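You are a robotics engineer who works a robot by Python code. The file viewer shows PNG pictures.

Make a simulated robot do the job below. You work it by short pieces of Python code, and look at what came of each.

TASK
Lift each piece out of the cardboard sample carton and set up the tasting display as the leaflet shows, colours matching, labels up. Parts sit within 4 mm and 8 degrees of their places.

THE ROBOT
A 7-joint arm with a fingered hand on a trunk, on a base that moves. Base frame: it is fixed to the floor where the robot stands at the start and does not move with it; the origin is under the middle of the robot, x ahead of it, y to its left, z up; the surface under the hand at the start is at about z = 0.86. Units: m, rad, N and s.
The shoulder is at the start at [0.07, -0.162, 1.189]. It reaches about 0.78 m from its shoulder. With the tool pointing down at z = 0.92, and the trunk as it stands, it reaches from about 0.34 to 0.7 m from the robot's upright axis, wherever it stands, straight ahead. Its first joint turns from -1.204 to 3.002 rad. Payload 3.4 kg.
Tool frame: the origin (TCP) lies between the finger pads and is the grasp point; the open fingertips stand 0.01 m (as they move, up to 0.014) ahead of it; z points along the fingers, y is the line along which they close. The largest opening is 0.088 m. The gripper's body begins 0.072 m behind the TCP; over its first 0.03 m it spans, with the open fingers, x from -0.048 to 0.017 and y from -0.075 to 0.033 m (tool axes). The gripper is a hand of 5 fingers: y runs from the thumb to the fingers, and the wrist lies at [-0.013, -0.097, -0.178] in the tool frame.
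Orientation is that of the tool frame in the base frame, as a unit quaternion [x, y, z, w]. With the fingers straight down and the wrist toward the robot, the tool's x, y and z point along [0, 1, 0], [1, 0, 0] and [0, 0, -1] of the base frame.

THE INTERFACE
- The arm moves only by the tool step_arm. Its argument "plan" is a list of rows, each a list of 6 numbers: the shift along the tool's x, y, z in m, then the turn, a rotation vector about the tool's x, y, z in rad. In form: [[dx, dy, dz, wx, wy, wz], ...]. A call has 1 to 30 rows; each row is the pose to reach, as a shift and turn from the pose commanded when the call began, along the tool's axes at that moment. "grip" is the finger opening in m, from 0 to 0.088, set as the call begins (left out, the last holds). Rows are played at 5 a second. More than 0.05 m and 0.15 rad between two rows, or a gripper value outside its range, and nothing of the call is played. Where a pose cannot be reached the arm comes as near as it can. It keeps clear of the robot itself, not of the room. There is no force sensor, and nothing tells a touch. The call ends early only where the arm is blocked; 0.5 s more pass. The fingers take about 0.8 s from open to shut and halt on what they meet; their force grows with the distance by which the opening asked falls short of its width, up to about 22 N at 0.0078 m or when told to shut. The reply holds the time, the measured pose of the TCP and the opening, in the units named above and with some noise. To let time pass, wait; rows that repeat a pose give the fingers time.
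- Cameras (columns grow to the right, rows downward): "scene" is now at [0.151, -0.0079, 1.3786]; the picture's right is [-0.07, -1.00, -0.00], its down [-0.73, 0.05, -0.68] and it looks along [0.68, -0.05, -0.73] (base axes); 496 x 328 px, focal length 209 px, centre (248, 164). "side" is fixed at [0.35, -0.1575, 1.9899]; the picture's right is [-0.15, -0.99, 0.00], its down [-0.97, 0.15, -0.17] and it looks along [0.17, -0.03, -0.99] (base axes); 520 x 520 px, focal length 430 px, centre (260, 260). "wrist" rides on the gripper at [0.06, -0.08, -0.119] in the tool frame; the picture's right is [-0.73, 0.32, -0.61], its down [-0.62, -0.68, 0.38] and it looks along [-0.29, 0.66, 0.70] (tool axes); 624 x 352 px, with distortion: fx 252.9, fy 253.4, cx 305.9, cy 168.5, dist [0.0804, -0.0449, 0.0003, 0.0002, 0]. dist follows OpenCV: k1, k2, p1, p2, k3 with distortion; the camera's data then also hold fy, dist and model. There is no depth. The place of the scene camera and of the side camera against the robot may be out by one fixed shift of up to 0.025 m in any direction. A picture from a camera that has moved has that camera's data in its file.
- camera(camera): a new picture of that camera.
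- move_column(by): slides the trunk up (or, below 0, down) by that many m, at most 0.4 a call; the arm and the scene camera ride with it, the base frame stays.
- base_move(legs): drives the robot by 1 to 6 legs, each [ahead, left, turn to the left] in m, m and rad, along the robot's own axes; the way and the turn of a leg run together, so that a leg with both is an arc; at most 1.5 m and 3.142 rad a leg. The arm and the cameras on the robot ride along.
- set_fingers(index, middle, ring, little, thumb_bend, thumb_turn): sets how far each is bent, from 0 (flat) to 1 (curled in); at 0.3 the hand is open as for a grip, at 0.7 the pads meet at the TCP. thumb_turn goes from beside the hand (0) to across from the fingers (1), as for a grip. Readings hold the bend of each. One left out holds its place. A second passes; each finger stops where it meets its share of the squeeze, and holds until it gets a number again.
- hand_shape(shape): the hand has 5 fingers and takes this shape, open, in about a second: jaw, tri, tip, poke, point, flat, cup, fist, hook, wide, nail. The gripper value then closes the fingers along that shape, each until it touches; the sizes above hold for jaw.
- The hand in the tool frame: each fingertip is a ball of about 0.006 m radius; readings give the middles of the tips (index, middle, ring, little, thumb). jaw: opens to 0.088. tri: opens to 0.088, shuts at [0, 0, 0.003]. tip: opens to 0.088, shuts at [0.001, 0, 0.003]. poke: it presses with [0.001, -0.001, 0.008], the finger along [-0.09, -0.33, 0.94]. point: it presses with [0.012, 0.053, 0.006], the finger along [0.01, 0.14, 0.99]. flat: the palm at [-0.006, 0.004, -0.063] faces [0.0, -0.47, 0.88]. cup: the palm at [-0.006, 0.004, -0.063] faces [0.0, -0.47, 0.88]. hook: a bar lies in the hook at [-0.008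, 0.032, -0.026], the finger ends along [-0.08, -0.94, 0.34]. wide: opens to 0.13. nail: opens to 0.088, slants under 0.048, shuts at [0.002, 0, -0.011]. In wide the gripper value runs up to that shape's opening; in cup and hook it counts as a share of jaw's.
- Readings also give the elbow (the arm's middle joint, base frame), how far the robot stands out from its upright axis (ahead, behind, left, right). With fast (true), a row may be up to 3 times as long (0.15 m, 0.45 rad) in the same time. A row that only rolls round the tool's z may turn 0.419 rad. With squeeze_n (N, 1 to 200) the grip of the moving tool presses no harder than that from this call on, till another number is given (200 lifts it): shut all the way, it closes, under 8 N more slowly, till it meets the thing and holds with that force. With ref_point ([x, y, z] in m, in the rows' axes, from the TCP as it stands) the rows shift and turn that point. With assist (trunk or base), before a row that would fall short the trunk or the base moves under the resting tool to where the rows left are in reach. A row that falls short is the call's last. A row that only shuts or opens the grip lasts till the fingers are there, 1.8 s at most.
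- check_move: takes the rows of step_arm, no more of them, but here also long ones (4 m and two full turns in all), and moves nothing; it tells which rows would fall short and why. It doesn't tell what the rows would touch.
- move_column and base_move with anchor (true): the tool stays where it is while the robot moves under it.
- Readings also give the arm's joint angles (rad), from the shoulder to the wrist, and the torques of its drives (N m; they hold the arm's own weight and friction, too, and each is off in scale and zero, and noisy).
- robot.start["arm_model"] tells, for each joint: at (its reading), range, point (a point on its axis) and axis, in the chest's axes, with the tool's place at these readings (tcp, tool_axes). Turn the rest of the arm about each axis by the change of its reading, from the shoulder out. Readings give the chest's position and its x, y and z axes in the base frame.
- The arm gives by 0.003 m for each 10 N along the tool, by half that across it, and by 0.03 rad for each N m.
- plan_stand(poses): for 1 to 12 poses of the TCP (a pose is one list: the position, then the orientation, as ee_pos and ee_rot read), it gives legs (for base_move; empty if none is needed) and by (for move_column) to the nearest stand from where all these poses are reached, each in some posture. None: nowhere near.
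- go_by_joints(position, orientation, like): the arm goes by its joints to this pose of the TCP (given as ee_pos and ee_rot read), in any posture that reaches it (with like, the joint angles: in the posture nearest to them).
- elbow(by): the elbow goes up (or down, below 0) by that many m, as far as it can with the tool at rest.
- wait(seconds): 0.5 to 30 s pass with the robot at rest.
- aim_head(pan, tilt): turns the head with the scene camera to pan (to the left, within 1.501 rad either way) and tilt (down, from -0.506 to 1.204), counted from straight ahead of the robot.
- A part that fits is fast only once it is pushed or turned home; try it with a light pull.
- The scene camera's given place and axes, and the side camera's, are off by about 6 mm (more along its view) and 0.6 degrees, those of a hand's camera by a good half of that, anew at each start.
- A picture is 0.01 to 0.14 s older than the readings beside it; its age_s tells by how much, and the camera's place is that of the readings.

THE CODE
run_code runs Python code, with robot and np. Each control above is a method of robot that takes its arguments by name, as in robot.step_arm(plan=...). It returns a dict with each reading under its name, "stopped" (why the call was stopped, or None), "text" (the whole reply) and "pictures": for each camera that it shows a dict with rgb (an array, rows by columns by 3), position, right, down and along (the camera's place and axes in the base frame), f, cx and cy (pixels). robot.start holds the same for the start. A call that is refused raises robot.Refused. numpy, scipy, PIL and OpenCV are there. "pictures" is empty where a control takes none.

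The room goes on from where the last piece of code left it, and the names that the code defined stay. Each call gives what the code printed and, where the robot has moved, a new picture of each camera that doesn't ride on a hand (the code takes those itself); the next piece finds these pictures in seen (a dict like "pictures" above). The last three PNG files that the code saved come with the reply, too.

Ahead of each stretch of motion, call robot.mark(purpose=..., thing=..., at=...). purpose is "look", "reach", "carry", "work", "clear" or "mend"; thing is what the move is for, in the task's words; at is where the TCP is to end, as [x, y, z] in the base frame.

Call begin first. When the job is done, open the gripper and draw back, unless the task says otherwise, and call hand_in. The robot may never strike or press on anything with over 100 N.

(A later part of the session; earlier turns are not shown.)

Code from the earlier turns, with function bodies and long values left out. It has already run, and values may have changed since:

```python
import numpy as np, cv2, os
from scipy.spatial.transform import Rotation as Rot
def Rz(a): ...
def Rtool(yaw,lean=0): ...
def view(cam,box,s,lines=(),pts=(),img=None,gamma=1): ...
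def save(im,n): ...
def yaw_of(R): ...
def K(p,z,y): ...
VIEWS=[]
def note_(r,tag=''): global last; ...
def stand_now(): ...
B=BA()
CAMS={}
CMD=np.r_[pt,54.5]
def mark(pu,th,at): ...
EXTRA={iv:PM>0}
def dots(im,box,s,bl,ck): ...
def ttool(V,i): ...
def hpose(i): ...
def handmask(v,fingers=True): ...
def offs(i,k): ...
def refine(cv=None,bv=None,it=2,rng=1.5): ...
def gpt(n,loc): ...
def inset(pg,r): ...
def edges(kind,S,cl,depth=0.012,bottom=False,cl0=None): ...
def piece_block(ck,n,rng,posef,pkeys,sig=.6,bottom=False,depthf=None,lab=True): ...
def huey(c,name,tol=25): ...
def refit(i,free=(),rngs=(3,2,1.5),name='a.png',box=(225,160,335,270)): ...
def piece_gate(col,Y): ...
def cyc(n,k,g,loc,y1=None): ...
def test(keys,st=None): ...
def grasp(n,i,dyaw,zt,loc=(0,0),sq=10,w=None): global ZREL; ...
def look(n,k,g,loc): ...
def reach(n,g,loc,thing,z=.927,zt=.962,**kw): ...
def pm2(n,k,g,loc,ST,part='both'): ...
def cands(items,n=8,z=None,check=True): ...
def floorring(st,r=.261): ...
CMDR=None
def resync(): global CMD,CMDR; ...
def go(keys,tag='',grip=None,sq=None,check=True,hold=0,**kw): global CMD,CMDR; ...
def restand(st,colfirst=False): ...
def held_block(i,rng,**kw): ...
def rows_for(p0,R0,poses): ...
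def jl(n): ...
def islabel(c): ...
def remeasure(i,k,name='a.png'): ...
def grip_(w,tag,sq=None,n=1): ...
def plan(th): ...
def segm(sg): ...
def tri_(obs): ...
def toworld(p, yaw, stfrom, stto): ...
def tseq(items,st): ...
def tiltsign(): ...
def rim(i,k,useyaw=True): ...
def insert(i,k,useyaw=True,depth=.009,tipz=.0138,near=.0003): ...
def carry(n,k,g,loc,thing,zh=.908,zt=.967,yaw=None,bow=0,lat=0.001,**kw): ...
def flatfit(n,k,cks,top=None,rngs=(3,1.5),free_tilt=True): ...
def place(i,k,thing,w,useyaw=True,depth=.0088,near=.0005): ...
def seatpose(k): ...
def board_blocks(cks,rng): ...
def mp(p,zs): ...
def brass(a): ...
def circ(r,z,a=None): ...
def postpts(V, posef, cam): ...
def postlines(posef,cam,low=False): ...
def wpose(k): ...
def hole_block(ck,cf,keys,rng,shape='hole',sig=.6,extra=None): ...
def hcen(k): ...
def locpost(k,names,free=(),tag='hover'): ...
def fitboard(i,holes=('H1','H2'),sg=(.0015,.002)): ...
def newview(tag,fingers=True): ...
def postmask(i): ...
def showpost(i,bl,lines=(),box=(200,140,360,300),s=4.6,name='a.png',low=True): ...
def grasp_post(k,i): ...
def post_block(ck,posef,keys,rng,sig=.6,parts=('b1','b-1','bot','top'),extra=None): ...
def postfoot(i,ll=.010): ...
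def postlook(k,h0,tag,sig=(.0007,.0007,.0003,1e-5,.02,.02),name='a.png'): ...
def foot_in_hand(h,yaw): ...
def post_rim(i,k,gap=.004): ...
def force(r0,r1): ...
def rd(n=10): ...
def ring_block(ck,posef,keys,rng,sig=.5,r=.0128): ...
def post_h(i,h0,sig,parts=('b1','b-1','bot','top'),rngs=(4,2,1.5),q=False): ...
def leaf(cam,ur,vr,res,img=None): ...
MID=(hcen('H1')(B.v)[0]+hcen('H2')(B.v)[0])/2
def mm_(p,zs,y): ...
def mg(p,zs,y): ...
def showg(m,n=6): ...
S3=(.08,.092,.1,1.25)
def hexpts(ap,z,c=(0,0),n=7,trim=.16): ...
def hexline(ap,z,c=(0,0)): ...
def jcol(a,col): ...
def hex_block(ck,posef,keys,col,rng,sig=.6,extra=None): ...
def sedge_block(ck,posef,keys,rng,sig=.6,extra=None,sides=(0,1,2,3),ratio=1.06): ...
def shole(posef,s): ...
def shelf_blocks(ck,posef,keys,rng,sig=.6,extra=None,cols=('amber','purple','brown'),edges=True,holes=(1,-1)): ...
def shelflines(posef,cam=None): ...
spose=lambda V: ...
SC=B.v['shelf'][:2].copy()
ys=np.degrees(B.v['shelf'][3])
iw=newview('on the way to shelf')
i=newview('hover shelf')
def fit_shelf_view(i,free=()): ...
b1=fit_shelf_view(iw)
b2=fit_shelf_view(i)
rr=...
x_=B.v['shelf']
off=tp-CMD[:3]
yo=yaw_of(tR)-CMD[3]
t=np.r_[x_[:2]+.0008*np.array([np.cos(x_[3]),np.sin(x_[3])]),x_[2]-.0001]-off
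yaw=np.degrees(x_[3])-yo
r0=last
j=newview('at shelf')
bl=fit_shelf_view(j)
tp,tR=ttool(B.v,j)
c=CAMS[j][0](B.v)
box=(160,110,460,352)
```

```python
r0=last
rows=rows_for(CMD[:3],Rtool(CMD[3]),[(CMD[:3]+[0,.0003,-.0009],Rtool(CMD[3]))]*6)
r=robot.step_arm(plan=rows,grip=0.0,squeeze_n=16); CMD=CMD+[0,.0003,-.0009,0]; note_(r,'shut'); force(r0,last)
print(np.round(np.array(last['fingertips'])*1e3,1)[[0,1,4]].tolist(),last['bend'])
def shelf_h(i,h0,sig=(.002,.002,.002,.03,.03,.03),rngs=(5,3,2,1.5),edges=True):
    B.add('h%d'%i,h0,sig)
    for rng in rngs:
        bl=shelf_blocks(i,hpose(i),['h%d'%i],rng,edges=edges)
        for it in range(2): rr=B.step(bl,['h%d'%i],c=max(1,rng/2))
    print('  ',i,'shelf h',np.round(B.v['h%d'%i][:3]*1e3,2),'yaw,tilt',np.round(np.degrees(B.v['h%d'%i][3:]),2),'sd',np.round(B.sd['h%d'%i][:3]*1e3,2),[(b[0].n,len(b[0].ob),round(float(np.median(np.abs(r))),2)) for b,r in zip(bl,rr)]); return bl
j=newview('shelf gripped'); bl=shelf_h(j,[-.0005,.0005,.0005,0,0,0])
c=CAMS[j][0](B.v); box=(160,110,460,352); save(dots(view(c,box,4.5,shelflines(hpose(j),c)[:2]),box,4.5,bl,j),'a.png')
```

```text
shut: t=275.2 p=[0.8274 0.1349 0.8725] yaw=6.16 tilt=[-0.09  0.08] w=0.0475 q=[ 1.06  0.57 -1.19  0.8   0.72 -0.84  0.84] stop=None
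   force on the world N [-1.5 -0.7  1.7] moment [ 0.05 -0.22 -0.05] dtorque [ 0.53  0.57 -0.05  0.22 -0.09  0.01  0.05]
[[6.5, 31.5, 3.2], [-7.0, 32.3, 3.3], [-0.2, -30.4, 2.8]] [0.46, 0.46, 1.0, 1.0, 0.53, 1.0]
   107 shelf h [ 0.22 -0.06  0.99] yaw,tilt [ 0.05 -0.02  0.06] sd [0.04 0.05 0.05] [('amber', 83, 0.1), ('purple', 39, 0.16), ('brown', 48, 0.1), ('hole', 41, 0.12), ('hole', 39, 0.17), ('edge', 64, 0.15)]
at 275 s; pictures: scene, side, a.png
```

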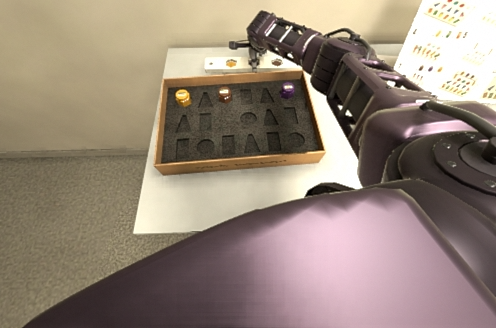

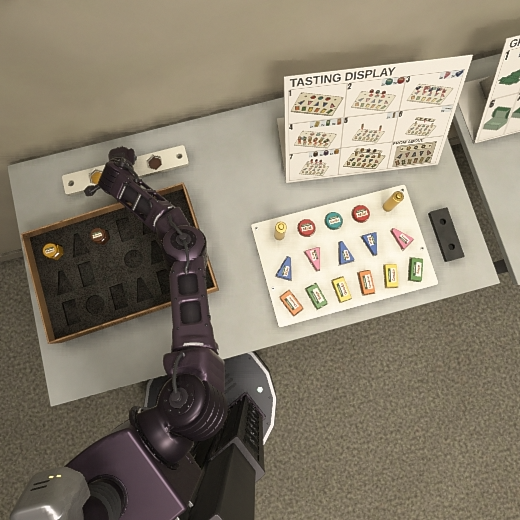

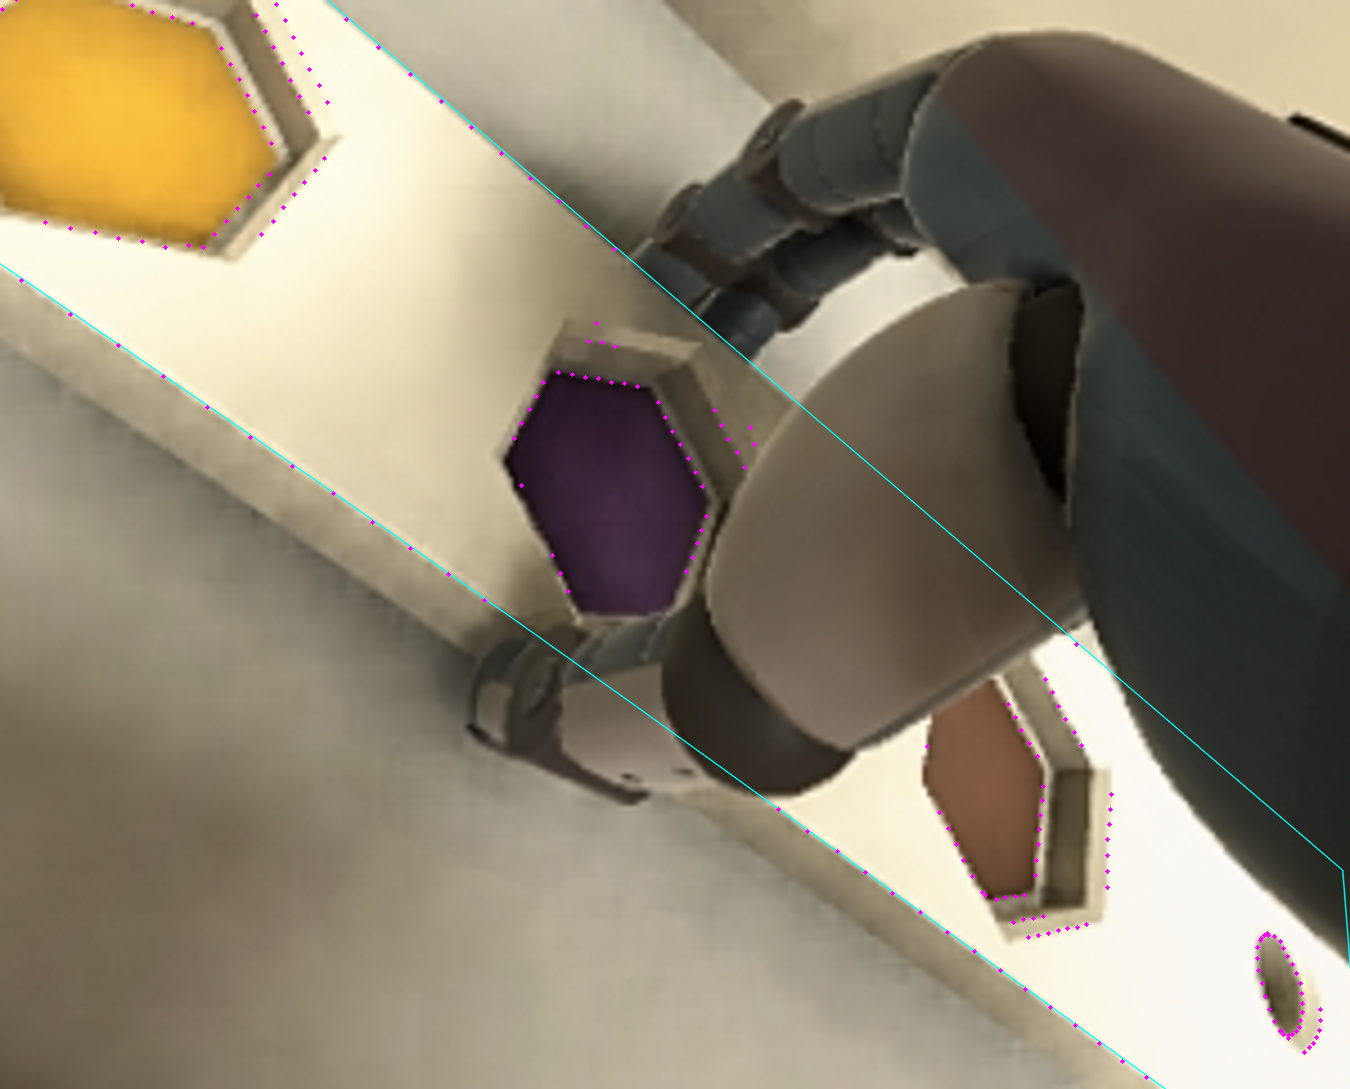

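```python
mark('carry','shelf',[MID[0],MID[1],.976]); r0=last
go([CMD+[0,0,.03,0]],'lift',vmax=.012,v0=.003,v1=.005,acc=.008); force(r0,last)
i=newview('shelf lifted'); bl=shelf_h(i,B.v['h%d'%j]); hS=B.v['h%d'%i].copy()
print(np.round(np.array(last['fingertips'])*1e3,1)[[0,1,4]].tolist())
c=CAMS[i][0](B.v); box=(0,0,480,352); save(dots(view(c,box,3,shelflines(hpose(i),c)[:2]),box,3,bl,i),'a.png')
pw,yw=toworld(MID[:2],6.16,stand_now(),S3); print(pw,yw)
for z in (1.0,1.02): print(test([K(CMD[:2],z,6),K(pw,z,yw)]))
```

```text
lift: t=276.7 p=[0.8284 0.1337 0.9028] yaw=6.16 tilt=[-0.09  0.08] w=0.0473 q=[ 1.1   0.63 -1.22  0.91  0.75 -0.91  0.87] stop=None
   rows 4 ee-cmd [ 1.4 -0.8 -1.3] fk-cmd [ 0.6 -1.  -0.6] dyaw -0.13 chest z 1.2496
   force on the world N [-1.3 -0.5  2.5] moment [-0.03 -0.19 -0.09] dtorque [ 0.57  0.26  1.3   0.28 -0.19  0.02  0.04]
   108 shelf h [ 0.22 -0.09  0.68] yaw,tilt [ 0.    0.65 -0.19] sd [0.04 0.05 0.05] [('amber', 81, 0.11), ('purple', 40, 0.11), ('brown', 52, 0.14), ('hole', 42, 0.15), ('hole', 37, 0.18), ('edge', 61, 0.25)]
[[6.5, 31.5, 3.2], [-7.0, 32.3, 3.3], [-0.2, -30.4, 2.8]]
[ 0.7708 -0.156 ] 30.568002072573073
every row is in reach
every row is in reach
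at 277 s; pictures: scene, side, a.png
```

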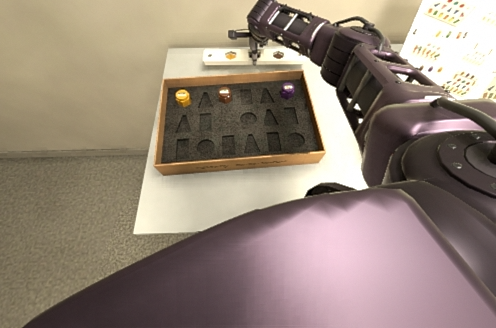

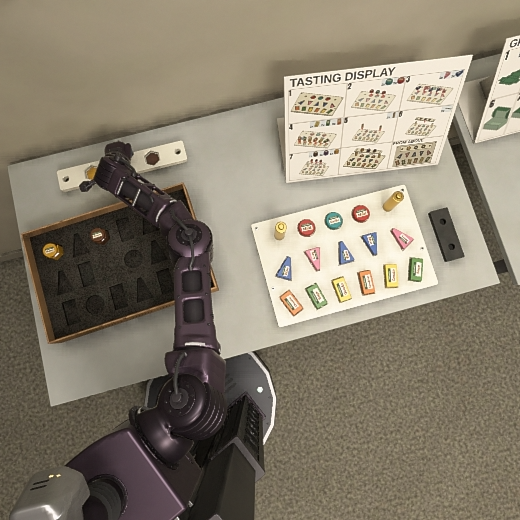

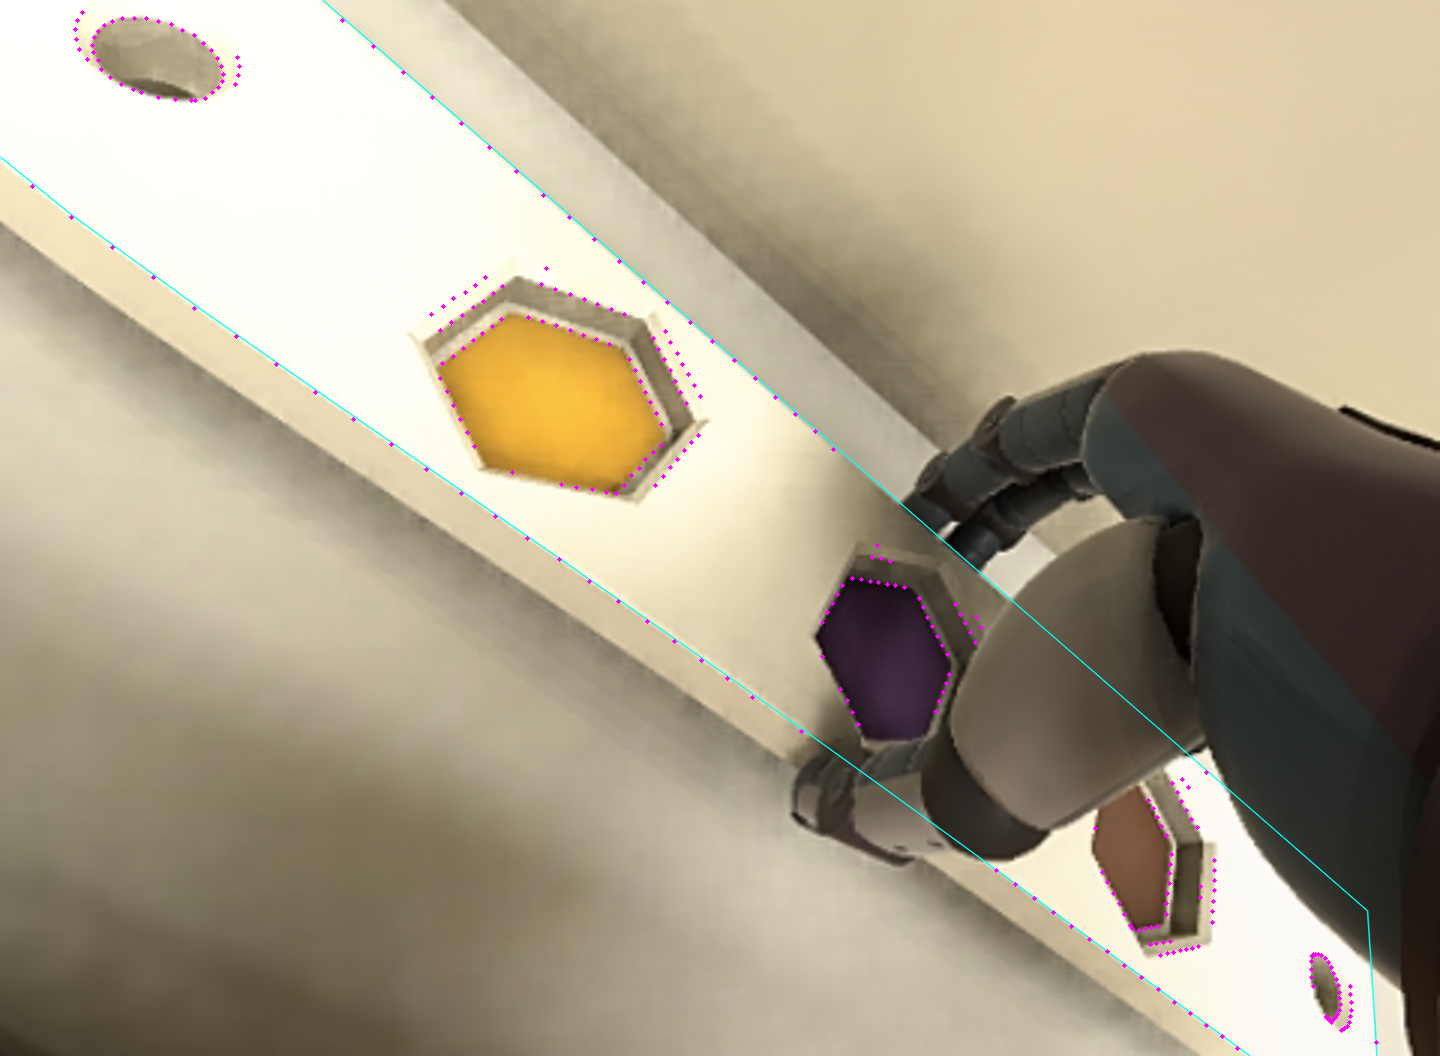

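```python
keys=[[CMD[0],CMD[1],.99,CMD[3]],[.72,.02,1.025,22]]
pw,yw=toworld(keys[-1][:2],22,S3,stand_now()); print('rides to',pw,yw)
print(test([K(pw,1.025,yw),K(MID,1.02,6),K(MID,1.0,6)],S3))
go(keys,'draw in',rad=.03,vmax=.04,acc=.01,wmax=5)
restand(S3); print(CMD)
i=newview('shelf on the way'); bl=shelf_h(i,hS)
c=CAMS[i][0](B.v); box=(0,0,480,352); save(dots(view(c,box,3,shelflines(hpose(i),c)[:2]),box,3,bl,i),'a.png')
```

```text
rides to [ 0.6244 -0.2148] -2.4080020725730726
every row is in reach
draw in: t=279.2 p=[0.7199 0.0188 1.0241] yaw=21.92 tilt=[0.13 0.19] w=0.0473 q=[ 1.06  1.32 -1.13  1.83  1.02 -1.04  0.75] stop=None
   rows 10 ee-cmd [-0.1 -1.2 -0.9] fk-cmd [-0.8 -0.4 -1.1] dyaw -0.08 chest z 1.2497
base: t=281.0 p=[ 0.622  -0.2177  1.0235] yaw=-2.59 tilt=[0.17 0.16] w=0.0472 q=[ 1.06  1.32 -1.13  1.83  1.02 -1.04  0.75] stop=None
  stand (0.0791, 0.0925, 0.098, 1.2505)
[ 0.6217 -0.2174  1.0236 -2.6513]
   109 shelf h [ 0.31 -0.13  0.5 ] yaw,tilt [-0.07  0.92 -0.12] sd [0.05 0.05 0.05] [('amber', 86, 0.12), ('purple', 38, 0.1), ('brown', 49, 0.14), ('hole', 38, 0.2), ('hole', 32, 0.17), ('edge', 64, 0.24)]
at 281 s; pictures: scene, side, a.png
```

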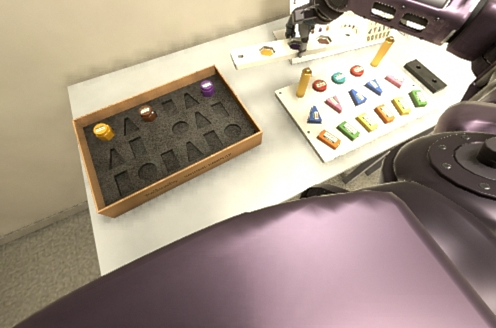

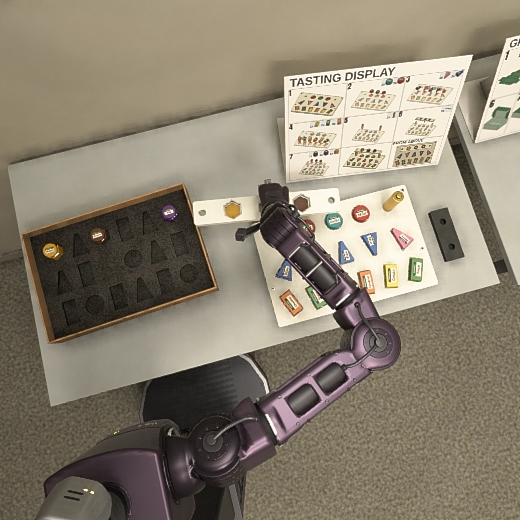

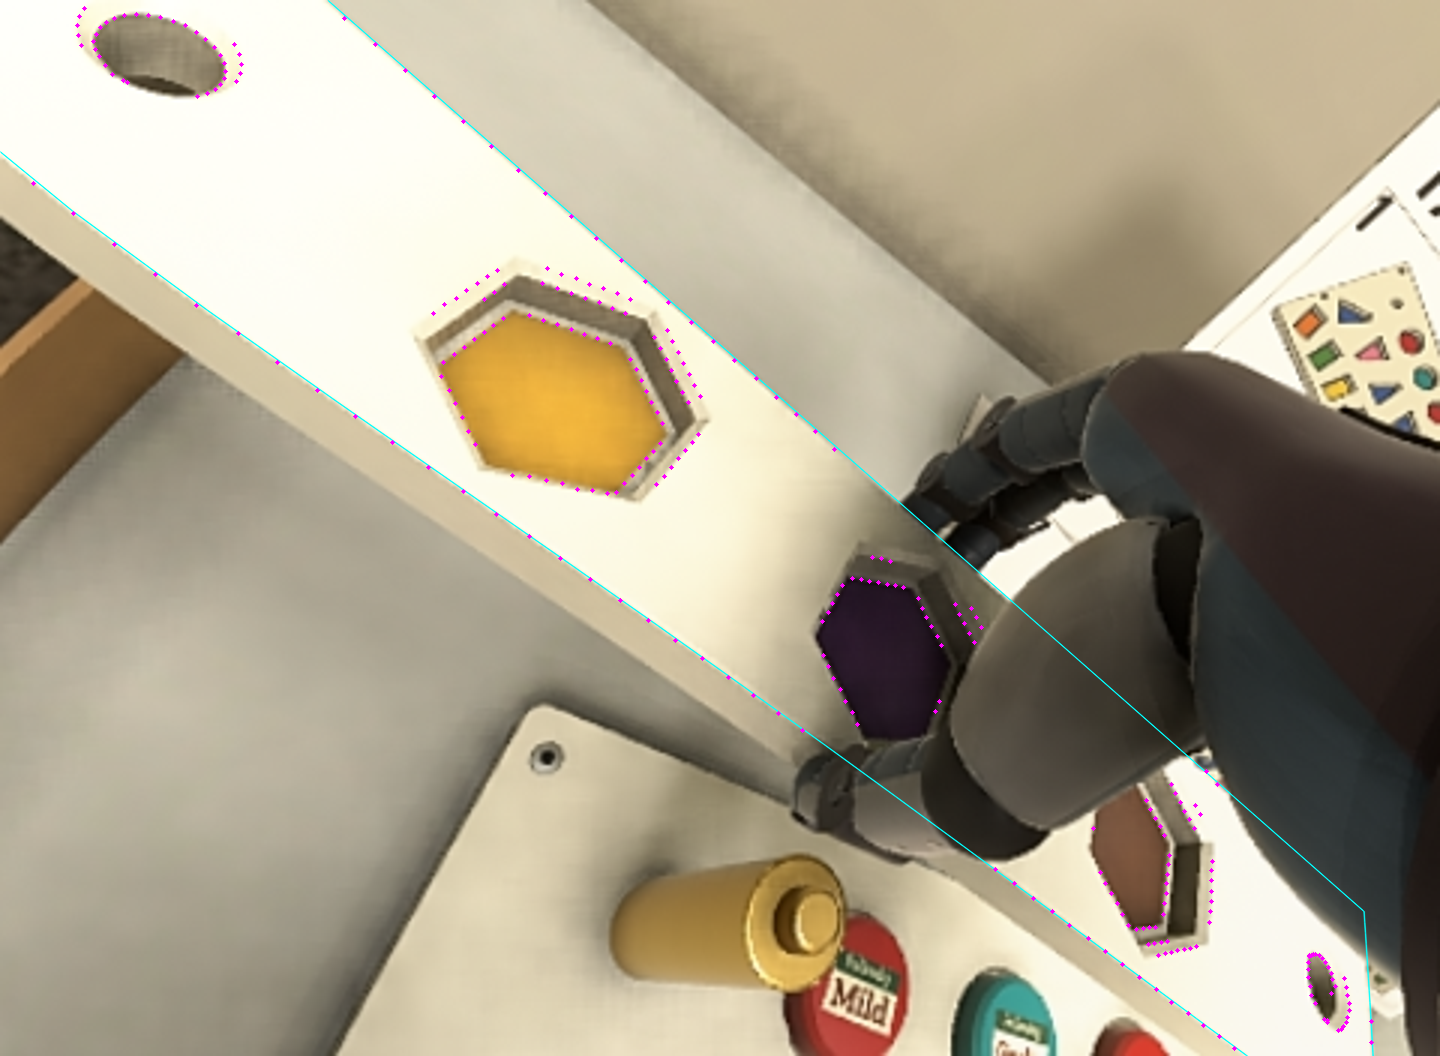

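```python
def shelfmask(i):
    c=CAMS[i][0](B.v); p,R=hpose(i)(B.v); L,W,Tk=B.v['sshape'][:3]; M=np.zeros((352,624),np.uint8); vs=np.linspace(-L-.003,L+.003,18)
    for a,b in zip(vs[:-1],vs[1:]):
        X=np.array([[u,v,z] for u in(-W-.003,W+.003) for v in(a,b) for z in(0,-Tk)])@R.T+p; q=(X-c.pos)@c.R; X=X[(np.abs(q[:,0]/q[:,2])<1.55)&(q[:,2]>.02)]
        if len(X)>2: cv2.fillConvexPoly(M,cv2.convexHull(np.round(c.proj(X)).astype(np.int32)),1)
    return M>0
PT={}
for nm,kk in (('postL','H1'),('postR','H2')):
    hc=hcen(kk)(B.v)[0]; B.add(nm,np.r_[(B.v[nm][:2]+hc[:2]*1.5)/2.5,.9632,0,0],[.0003,.0003,.0005,.002,.002]); print(nm,np.round(B.v[nm]*1e3,1))
def postsmask(i):
    c=CAMS[i][0](B.v); M=np.zeros((352,624),np.uint8)
    for nm in ('postL','postR'):
        X=np.r_[circ(.016,.010),circ(.016,-.089)]+B.v[nm][:3]; q=(X-c.pos)@c.R; X=X[(np.abs(q[:,0]/q[:,2])<1.55)&(np.abs(q[:,1]/q[:,2])<1.1)&(q[:,2]>.02)]
        if len(X)>2: cv2.fillConvexPoly(M,cv2.convexHull(np.round(c.proj(X)).astype(np.int32)),1)
    return M>0
def fitboard2(i,ex,sg=(.0015,.002),posts=('postL','postR')):
    B.prior['d%d'%i]=(np.zeros(6),np.array([sg[0]]*3+[sg[1]]*3)); EXTRA[i]=ex|postsmask(i)
    for rng in (4,2,1.5):
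        bb=board_blocks([i],rng)
        for nm in posts:
            c=CAMS[i][0](B.v); q=(B.v[nm][:3]-[0,0,.07]-c.pos)@c.R
            if q[2]>.03 and abs(q[0]/q[2])<1.2 and abs(q[1]/q[2])<.75:
                b=post_block(i,wpose(nm),[nm],rng,sig=1.,parts=('b1','b-1','bot'),extra=ex)
                if b: bb.append(b)
        for it in range(2): rr=B.step(bb,['d%d'%i],c=max(1,rng/2))
    print(f'  board fit view {i}: d',np.round(B.v['d%d'%i]*1e3,1),'sd',np.round(B.sd['d%d'%i]*1e3,2),[(b[0].n if hasattr(b[0],'n') else '',len(b[0].ob),round(float(np.median(np.abs(r))),2)) for b,r in zip(bb,rr)],'true-cmd',np.round((ttool(B.v,i)[0]-VIEWS[i]['cmd'][:3])*1e3,1)); return bb
def shelf_err(i):
    p,R=hpose(i)(B.v); hv=B.v['sshape'][3]; e=[]
    for s,nm in ((1,'postL'),(-1,'postR')): e.append(B.v[nm][:3]-(p+R@[0,s*hv,-.014]))
    e=np.array(e); u=np.array([np.cos(.1075),np.sin(.1075)]); dy=-np.degrees(((e[0,:2]-e[1,:2])@u)/(2*hv))
    print('   shoulder-hole bottom mm L',np.round(e[0]*1e3,2),'R',np.round(e[1]*1e3,2),'dyaw',round(dy,3),'normal tilt',np.round(np.degrees(R[:2,2]),2)); return e,dy
def shelflook(tag,h0,name='a.png'):
    i=newview(tag); bl=shelf_h(i,h0,edges=False); bb=fitboard2(i,shelfmask(i)|handmask(VIEWS[i])); shelf_err(i)
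    c=CAMS[i][0](B.v); box=(0,0,480,352); save(dots(view(c,box,3,shelflines(hpose(i),c)[:2]),box,3,bl+bb,i),name); return i
fitboard2(i,shelfmask(i)|handmask(VIEWS[i]),posts=('postL',))
h=B.v['h%d'%i]; off=ttool(B.v,i)[0]-CMD[:3]; MP=(B.v['postL'][:2]+B.v['postR'][:2])/2; yP=np.degrees(np.arctan2(*(B.v['postR'][:2]-B.v['postL'][:2])*[1,-1])); print(MP,yP)
t=MP-(Rz(.1075)@h[:3])[:2]-[.0,.001]; y1=yP-np.degrees(h[3])
go([[t[0],t[1],1.018,y1],[t[0],t[1],.999,y1]],'over posts',rad=.012,vmax=.035,acc=.008,wmax=4)
i=shelflook('shelf over posts',h)
```

```text
postL [ 582.  -247.7  963.2    0.     0. ]
postR [ 614.2 -544.6  963.2    0.     0. ]
  board fit view 109: d [-0.6 -1.  -0.4 -0.1  0.2 -1. ] sd [0.25 0.4  0.81 1.88 1.75 1.68] [('red1', 40, 0.36), ('teal', 43, 0.29), ('red2', 12, 0.56), ('post', 79, 0.14)] true-cmd [-0.7 -0.9  0.1]
[ 0.5981 -0.3962] 6.184459983651191
over posts: t=284.0 p=[ 0.5975 -0.398   0.9986] yaw=6.16 tilt=[0.08 0.09] w=0.0472 q=[ 0.93  1.46 -1.09  1.26  1.75 -0.77 -0.32] stop=None
   rows 10 ee-cmd [-0.3 -0.9 -0.4] fk-cmd [0.1 0.8 1.5] dyaw -0.22 chest z 1.2504
   110 shelf h [ 0.35 -0.26  0.4 ] yaw,tilt [0.34 1.43 0.09] sd [0.05 0.05 0.05] [('amber', 75, 0.12), ('purple', 44, 0.1), ('brown', 54, 0.11), ('hole', 43, 0.15), ('hole', 39, 0.15)]
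  board fit view 110: d [-0.1 -0.5 -0.7  0.3 -0.3 -0.3] sd [0.21 0.26 0.32 1.65 1.83 0.74] [('red1', 55, 0.75), ('teal', 56, 0.45), ('red2', 49, 0.55), ('blue3', 19, 0.64), ('pink1', 62, 0.34), ('post', 45, 0.2), ('post', 41, 0.14)] true-cmd [-0.1 -0.5 -0.1]
   shoulder-hole bottom mm L [  0.71   1.42 -25.94] R [ -0.56   1.09 -18.23] dyaw -0.248 normal tilt [ 0.18 -1.47]
at 284 s; pictures: scene, side, a.png
```

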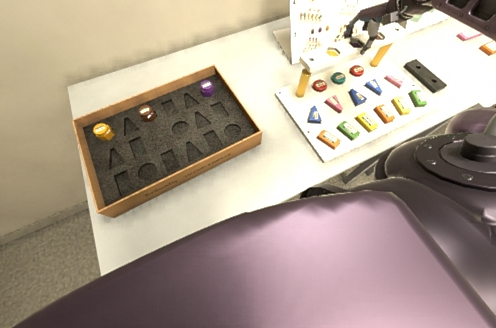

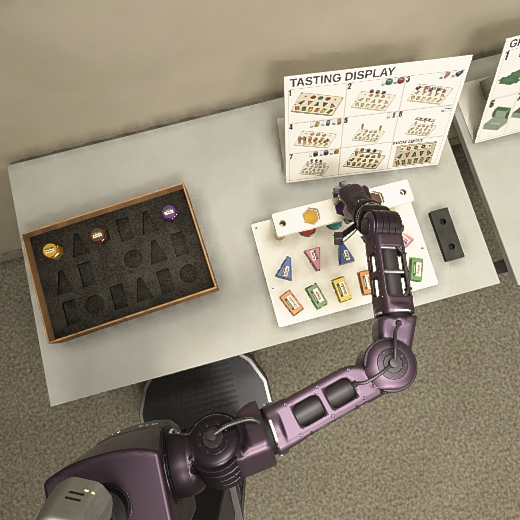

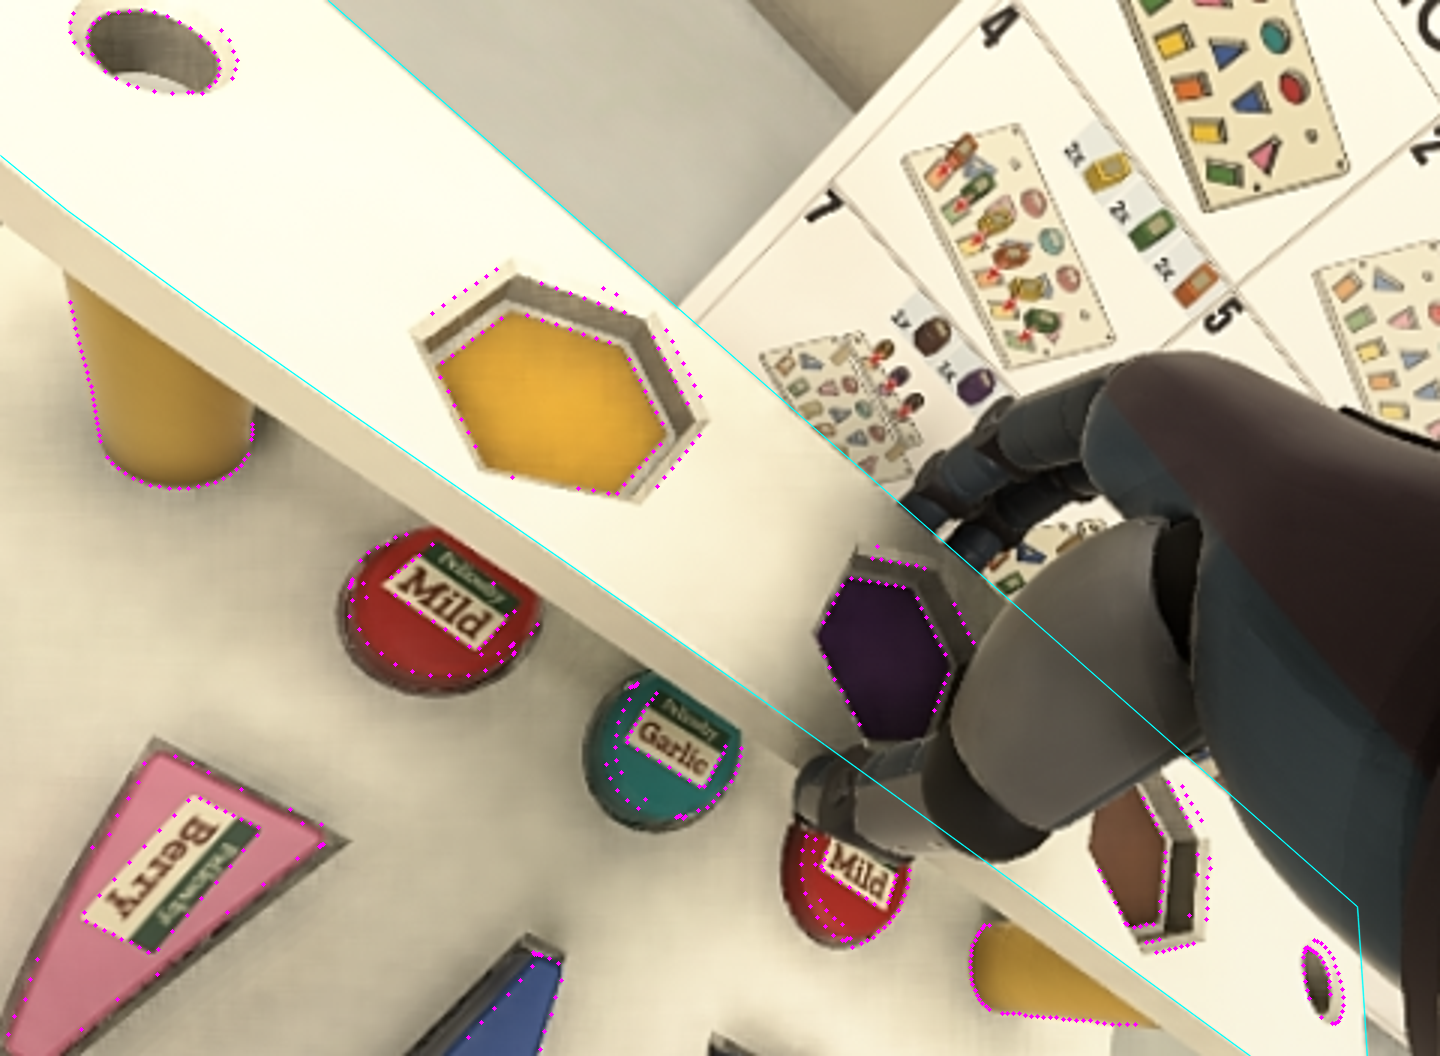

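```python
def curR(): return Rtool(CMD[3]) if CMDR is None else CMDR
def go6(poses,tag,**a):
    global CMD,CMDR
    rows=rows_for(CMD[:3],curR(),poses); t=robot.check_move(plan=rows)['text']; assert 'would fall short' not in t,t
    r=robot.step_arm(plan=rows,**a); p,R=poses[-1]; CMD=np.r_[p,CMD[3]+(yaw_of(R)-CMD[3]+180)%360-180]; CMDR=R.copy(); note_(r,tag); assert not r['stopped']; return r
def shelf_target(i,gap,gain=1.,tiltgain=1.):
    # commanded tool pose that puts the shelf level and square, its bottom 'gap' above the shoulders
    p,R=hpose(i)(B.v); tp,tR=ttool(B.v,i); Rt=Rz(np.radians(yP)); w=Rot.from_matrix(Rt@R.T).as_rotvec()*[tiltgain,tiltgain,gain]; dR=Rot.from_rotvec(w).as_matrix()
    b=p+R@[0,0,-.014]; bt=np.r_[b[:2]+gain*(MP-b[:2]),.9632+gap]; tp2=bt+dR@(tp-b); return CMD[:3]+(tp2-tp),dR@curR()
def lerp(p,R,zs,fr):
    w=Rot.from_matrix(R@curR().T).as_rotvec(); return [(np.r_[CMD[:2]+(p[:2]-CMD[:2])*f,z],Rot.from_rotvec(w*f).as_matrix()@curR()) for z,f in zip(zs,fr)]
p,R=shelf_target(i,.013); print(np.round((p-CMD[:3])*1e3,2),np.round(np.degrees(Rot.from_matrix(R@curR().T).as_rotvec()),2))
go6(lerp(p,R,CMD[2]+(p[2]-CMD[2])*np.array([.15,.4,.72,1]),[.35,.75,1,1]),'rim')
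i=shelflook('shelf at pegs',B.v['h%d'%i]); rfree=last
```

```text
[ 0.04  1.61 -9.09] [-1.47 -0.18 -0.25]
rim: t=285.3 p=[ 0.5965 -0.3957  0.9914] yaw=6.16 tilt=[-0.01 -1.38] w=0.0472 q=[ 0.91  1.46 -1.11  1.29  1.71 -0.74 -0.29] stop=None
   111 shelf h [ 0.35 -0.26  0.38] yaw,tilt [0.34 1.5  0.17] sd [0.05 0.05 0.05] [('amber', 77, 0.12), ('purple', 45, 0.11), ('brown', 49, 0.1), ('hole', 42, 0.14), ('hole', 36, 0.14)]
  board fit view 111: d [-0.2 -0.5 -0.9 -0.2 -0.2  0.3] sd [0.21 0.24 0.31 1.6  1.91 0.75] [('red1', 49, 0.65), ('teal', 47, 0.44), ('red2', 42, 0.47), ('blue3', 20, 0.37), ('pink1', 67, 0.21), ('post', 35, 0.21), ('post', 35, 0.09)] true-cmd [-1.7 -0.3  0.5]
   shoulder-hole bottom mm L [  2.52  -0.06 -13.85] R [  0.88  -0.32 -13.32] dyaw -0.319 normal tilt [ 0.36 -0.06]
at 285 s; pictures: scene, side, a.png
```

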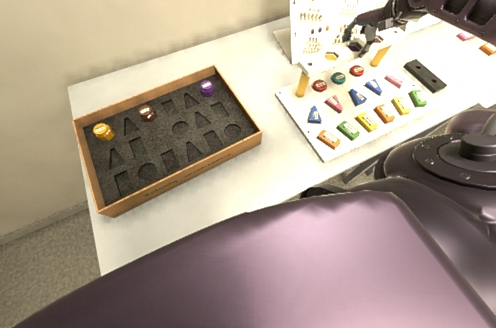

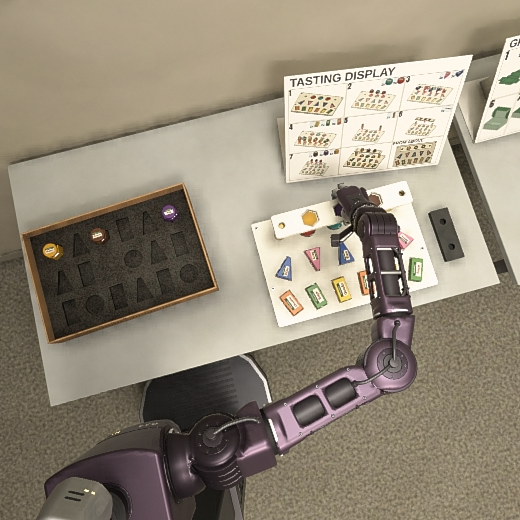

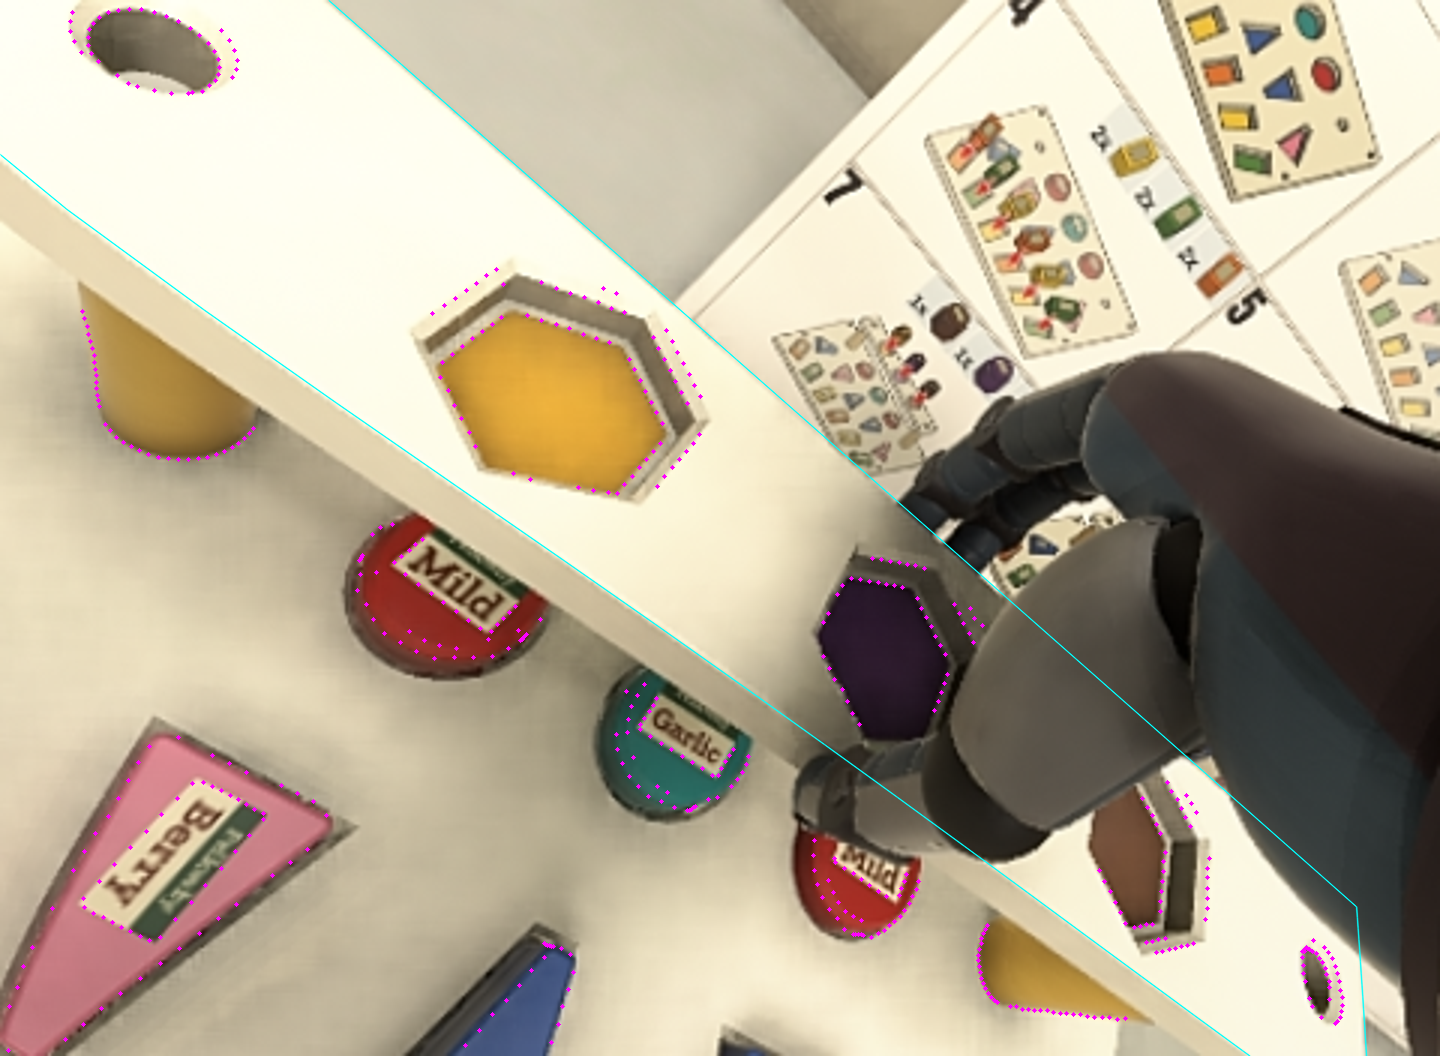

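```python
p,R=shelf_target(i,.0115,gain=.9,tiltgain=0); print(np.round((p-CMD[:3])*1e3,2),np.round(np.degrees(Rot.from_matrix(R@curR().T).as_rotvec()),2))
go6(lerp(p,R,CMD[2]+(p[2]-CMD[2])*np.array([.5,1]),[.6,1]),'line up')
i=shelflook('shelf at pegs 2',B.v['h%d'%i]); force(rfree,last)
```

```text
[ 1.53 -0.17 -2.08] [ 0.    0.   -0.29]
line up: t=285.9 p=[ 0.598  -0.3955  0.9872] yaw=5.59 tilt=[ 0.23 -1.45] w=0.0472 q=[ 0.91  1.46 -1.11  1.28  1.7  -0.72 -0.28] stop=None
   112 shelf h [ 0.34 -0.26  0.38] yaw,tilt [0.38 1.32 0.15] sd [0.05 0.05 0.05] [('amber', 80, 0.09), ('purple', 46, 0.11), ('brown', 51, 0.11), ('hole', 41, 0.18), ('hole', 38, 0.18)]
  board fit view 112: d [-0.2 -0.7 -0.3  0.3 -0.2  0.2] sd [0.2  0.21 0.3  1.54 1.89 0.69] [('red1', 49, 0.74), ('teal', 47, 0.5), ('red2', 44, 0.6), ('blue3', 18, 0.41), ('pink1', 128, 0.19), ('post', 37, 0.27), ('post', 35, 0.1)] true-cmd [-1.6 -0.6 -0.4]
   shoulder-hole bottom mm L [ -0.48   0.33 -10.08] R [  0.4    0.33 -11.13] dyaw 0.168 normal tilt [-0.05  0.2 ]
   force on the world N [ 2.2 -1.1 -1. ] moment [0.22 0.3  0.21] dtorque [ 0.05 -0.86  0.03 -0.3   0.01 -0.03 -0.07]
at 286 s; pictures: scene, side, a.png
```

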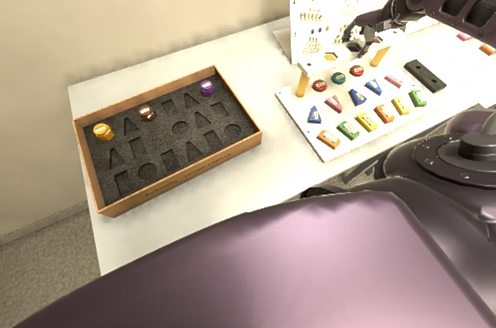

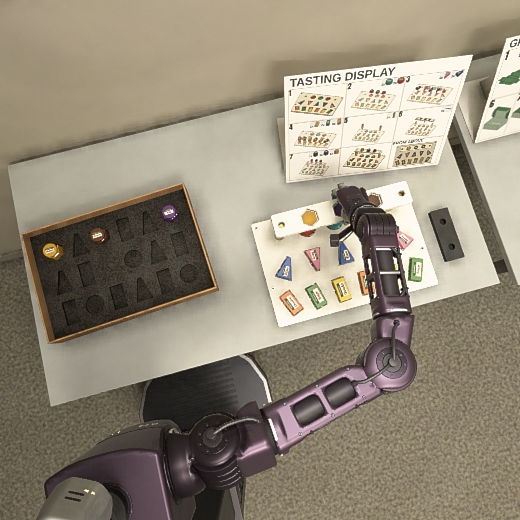

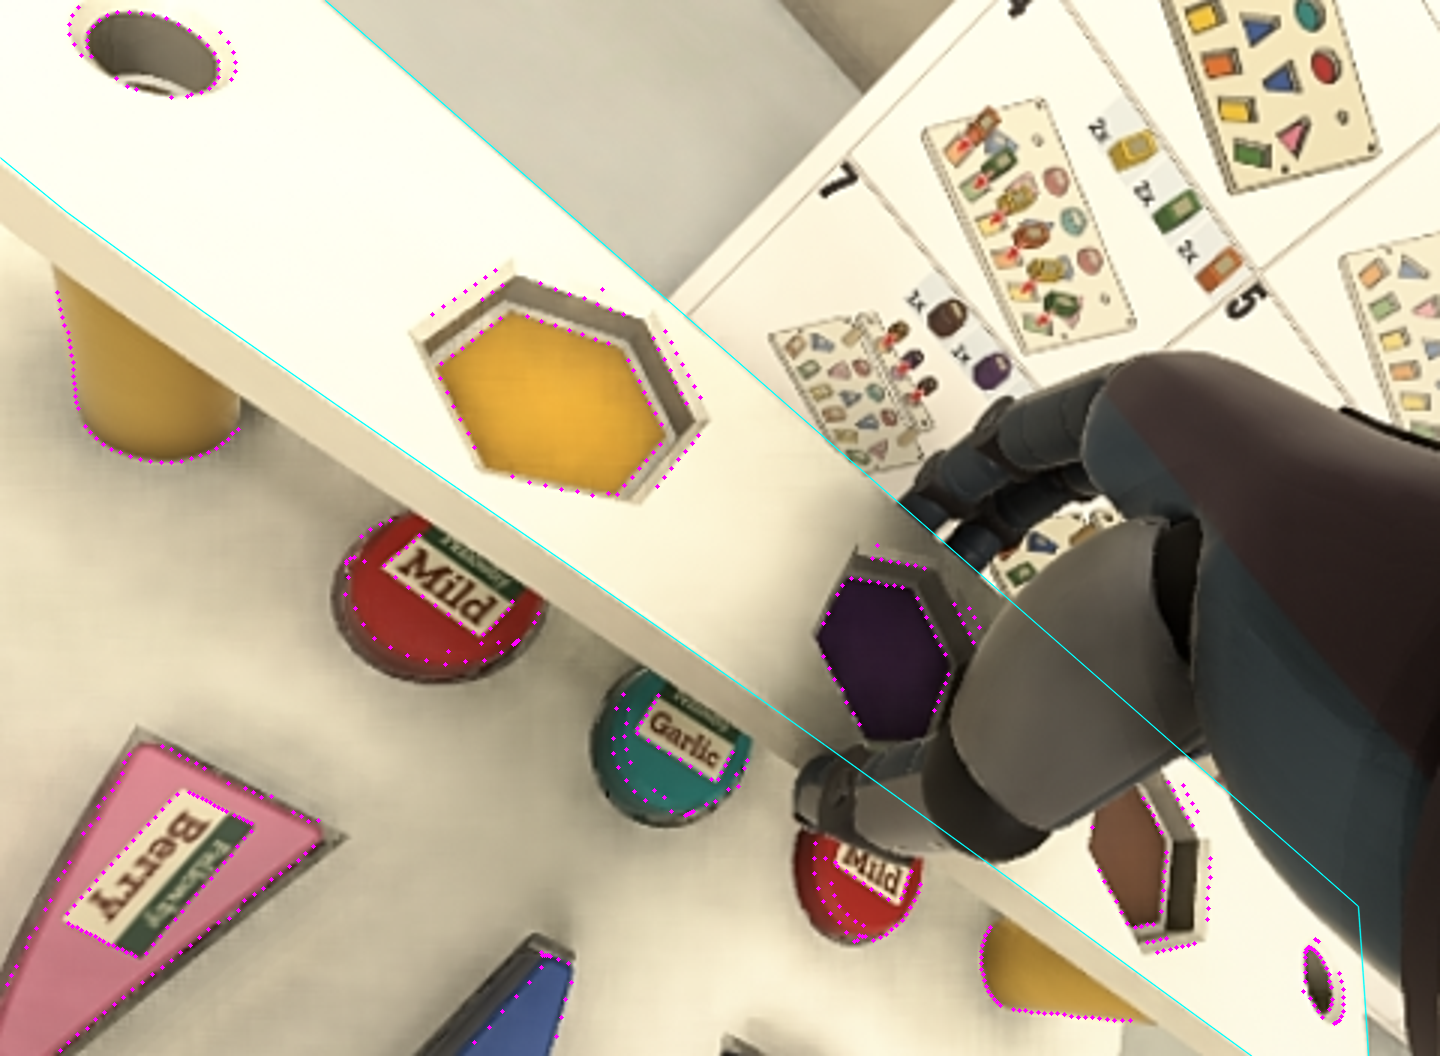

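```python
mark('work','shelf',[CMD[0],CMD[1],.976]); rfree=last
p=CMD[:3]+[.0002,.0003,-.0122]
go6(lerp(p,curR(),CMD[2]-.0122*np.array([.17,.38,.6,.82,1]),[1]*5),'on')
force(rfree,last); i=shelflook('shelf on posts',B.v['h%d'%i])
```

```text
on: t=287.4 p=[ 0.5981 -0.3953  0.9787] yaw=5.59 tilt=[ 0.39 -1.44] w=0.0471 q=[ 0.89  1.44 -1.12  1.26  1.72 -0.7  -0.3 ] stop=None
   force on the world N [-0.  -0.8 -3.8] moment [ 0.02 -0.02  0.03] dtorque [-1.63 -0.55 -1.31 -0.28 -0.2  -0.32 -0.07]
   113 shelf h [ 0.22 -0.3   0.9 ] yaw,tilt [0.51 1.57 0.41] sd [0.05 0.05 0.05] [('amber', 77, 0.11), ('purple', 44, 0.13), ('brown', 50, 0.09), ('hole', 28, 0.14), ('hole', 39, 0.18)]
  board fit view 113: d [-0.2 -1.1 -0.5 -0.1 -0.2  0.3] sd [0.19 0.2  0.3  1.54 1.92 0.72] [('red1', 42, 0.73), ('teal', 44, 0.46), ('red2', 39, 0.49), ('blue3', 34, 0.61), ('pink1', 131, 0.33), ('post', 33, 0.32), ('post', 30, 0.08)] true-cmd [-1.6 -0.8  3. ]
   shoulder-hole bottom mm L [-0.22  0.21 -2.48] R [ 0.01  0.15 -2.21] dyaw 0.044 normal tilt [ 0.12 -0.04]
at 287 s; pictures: scene, side, a.png
```

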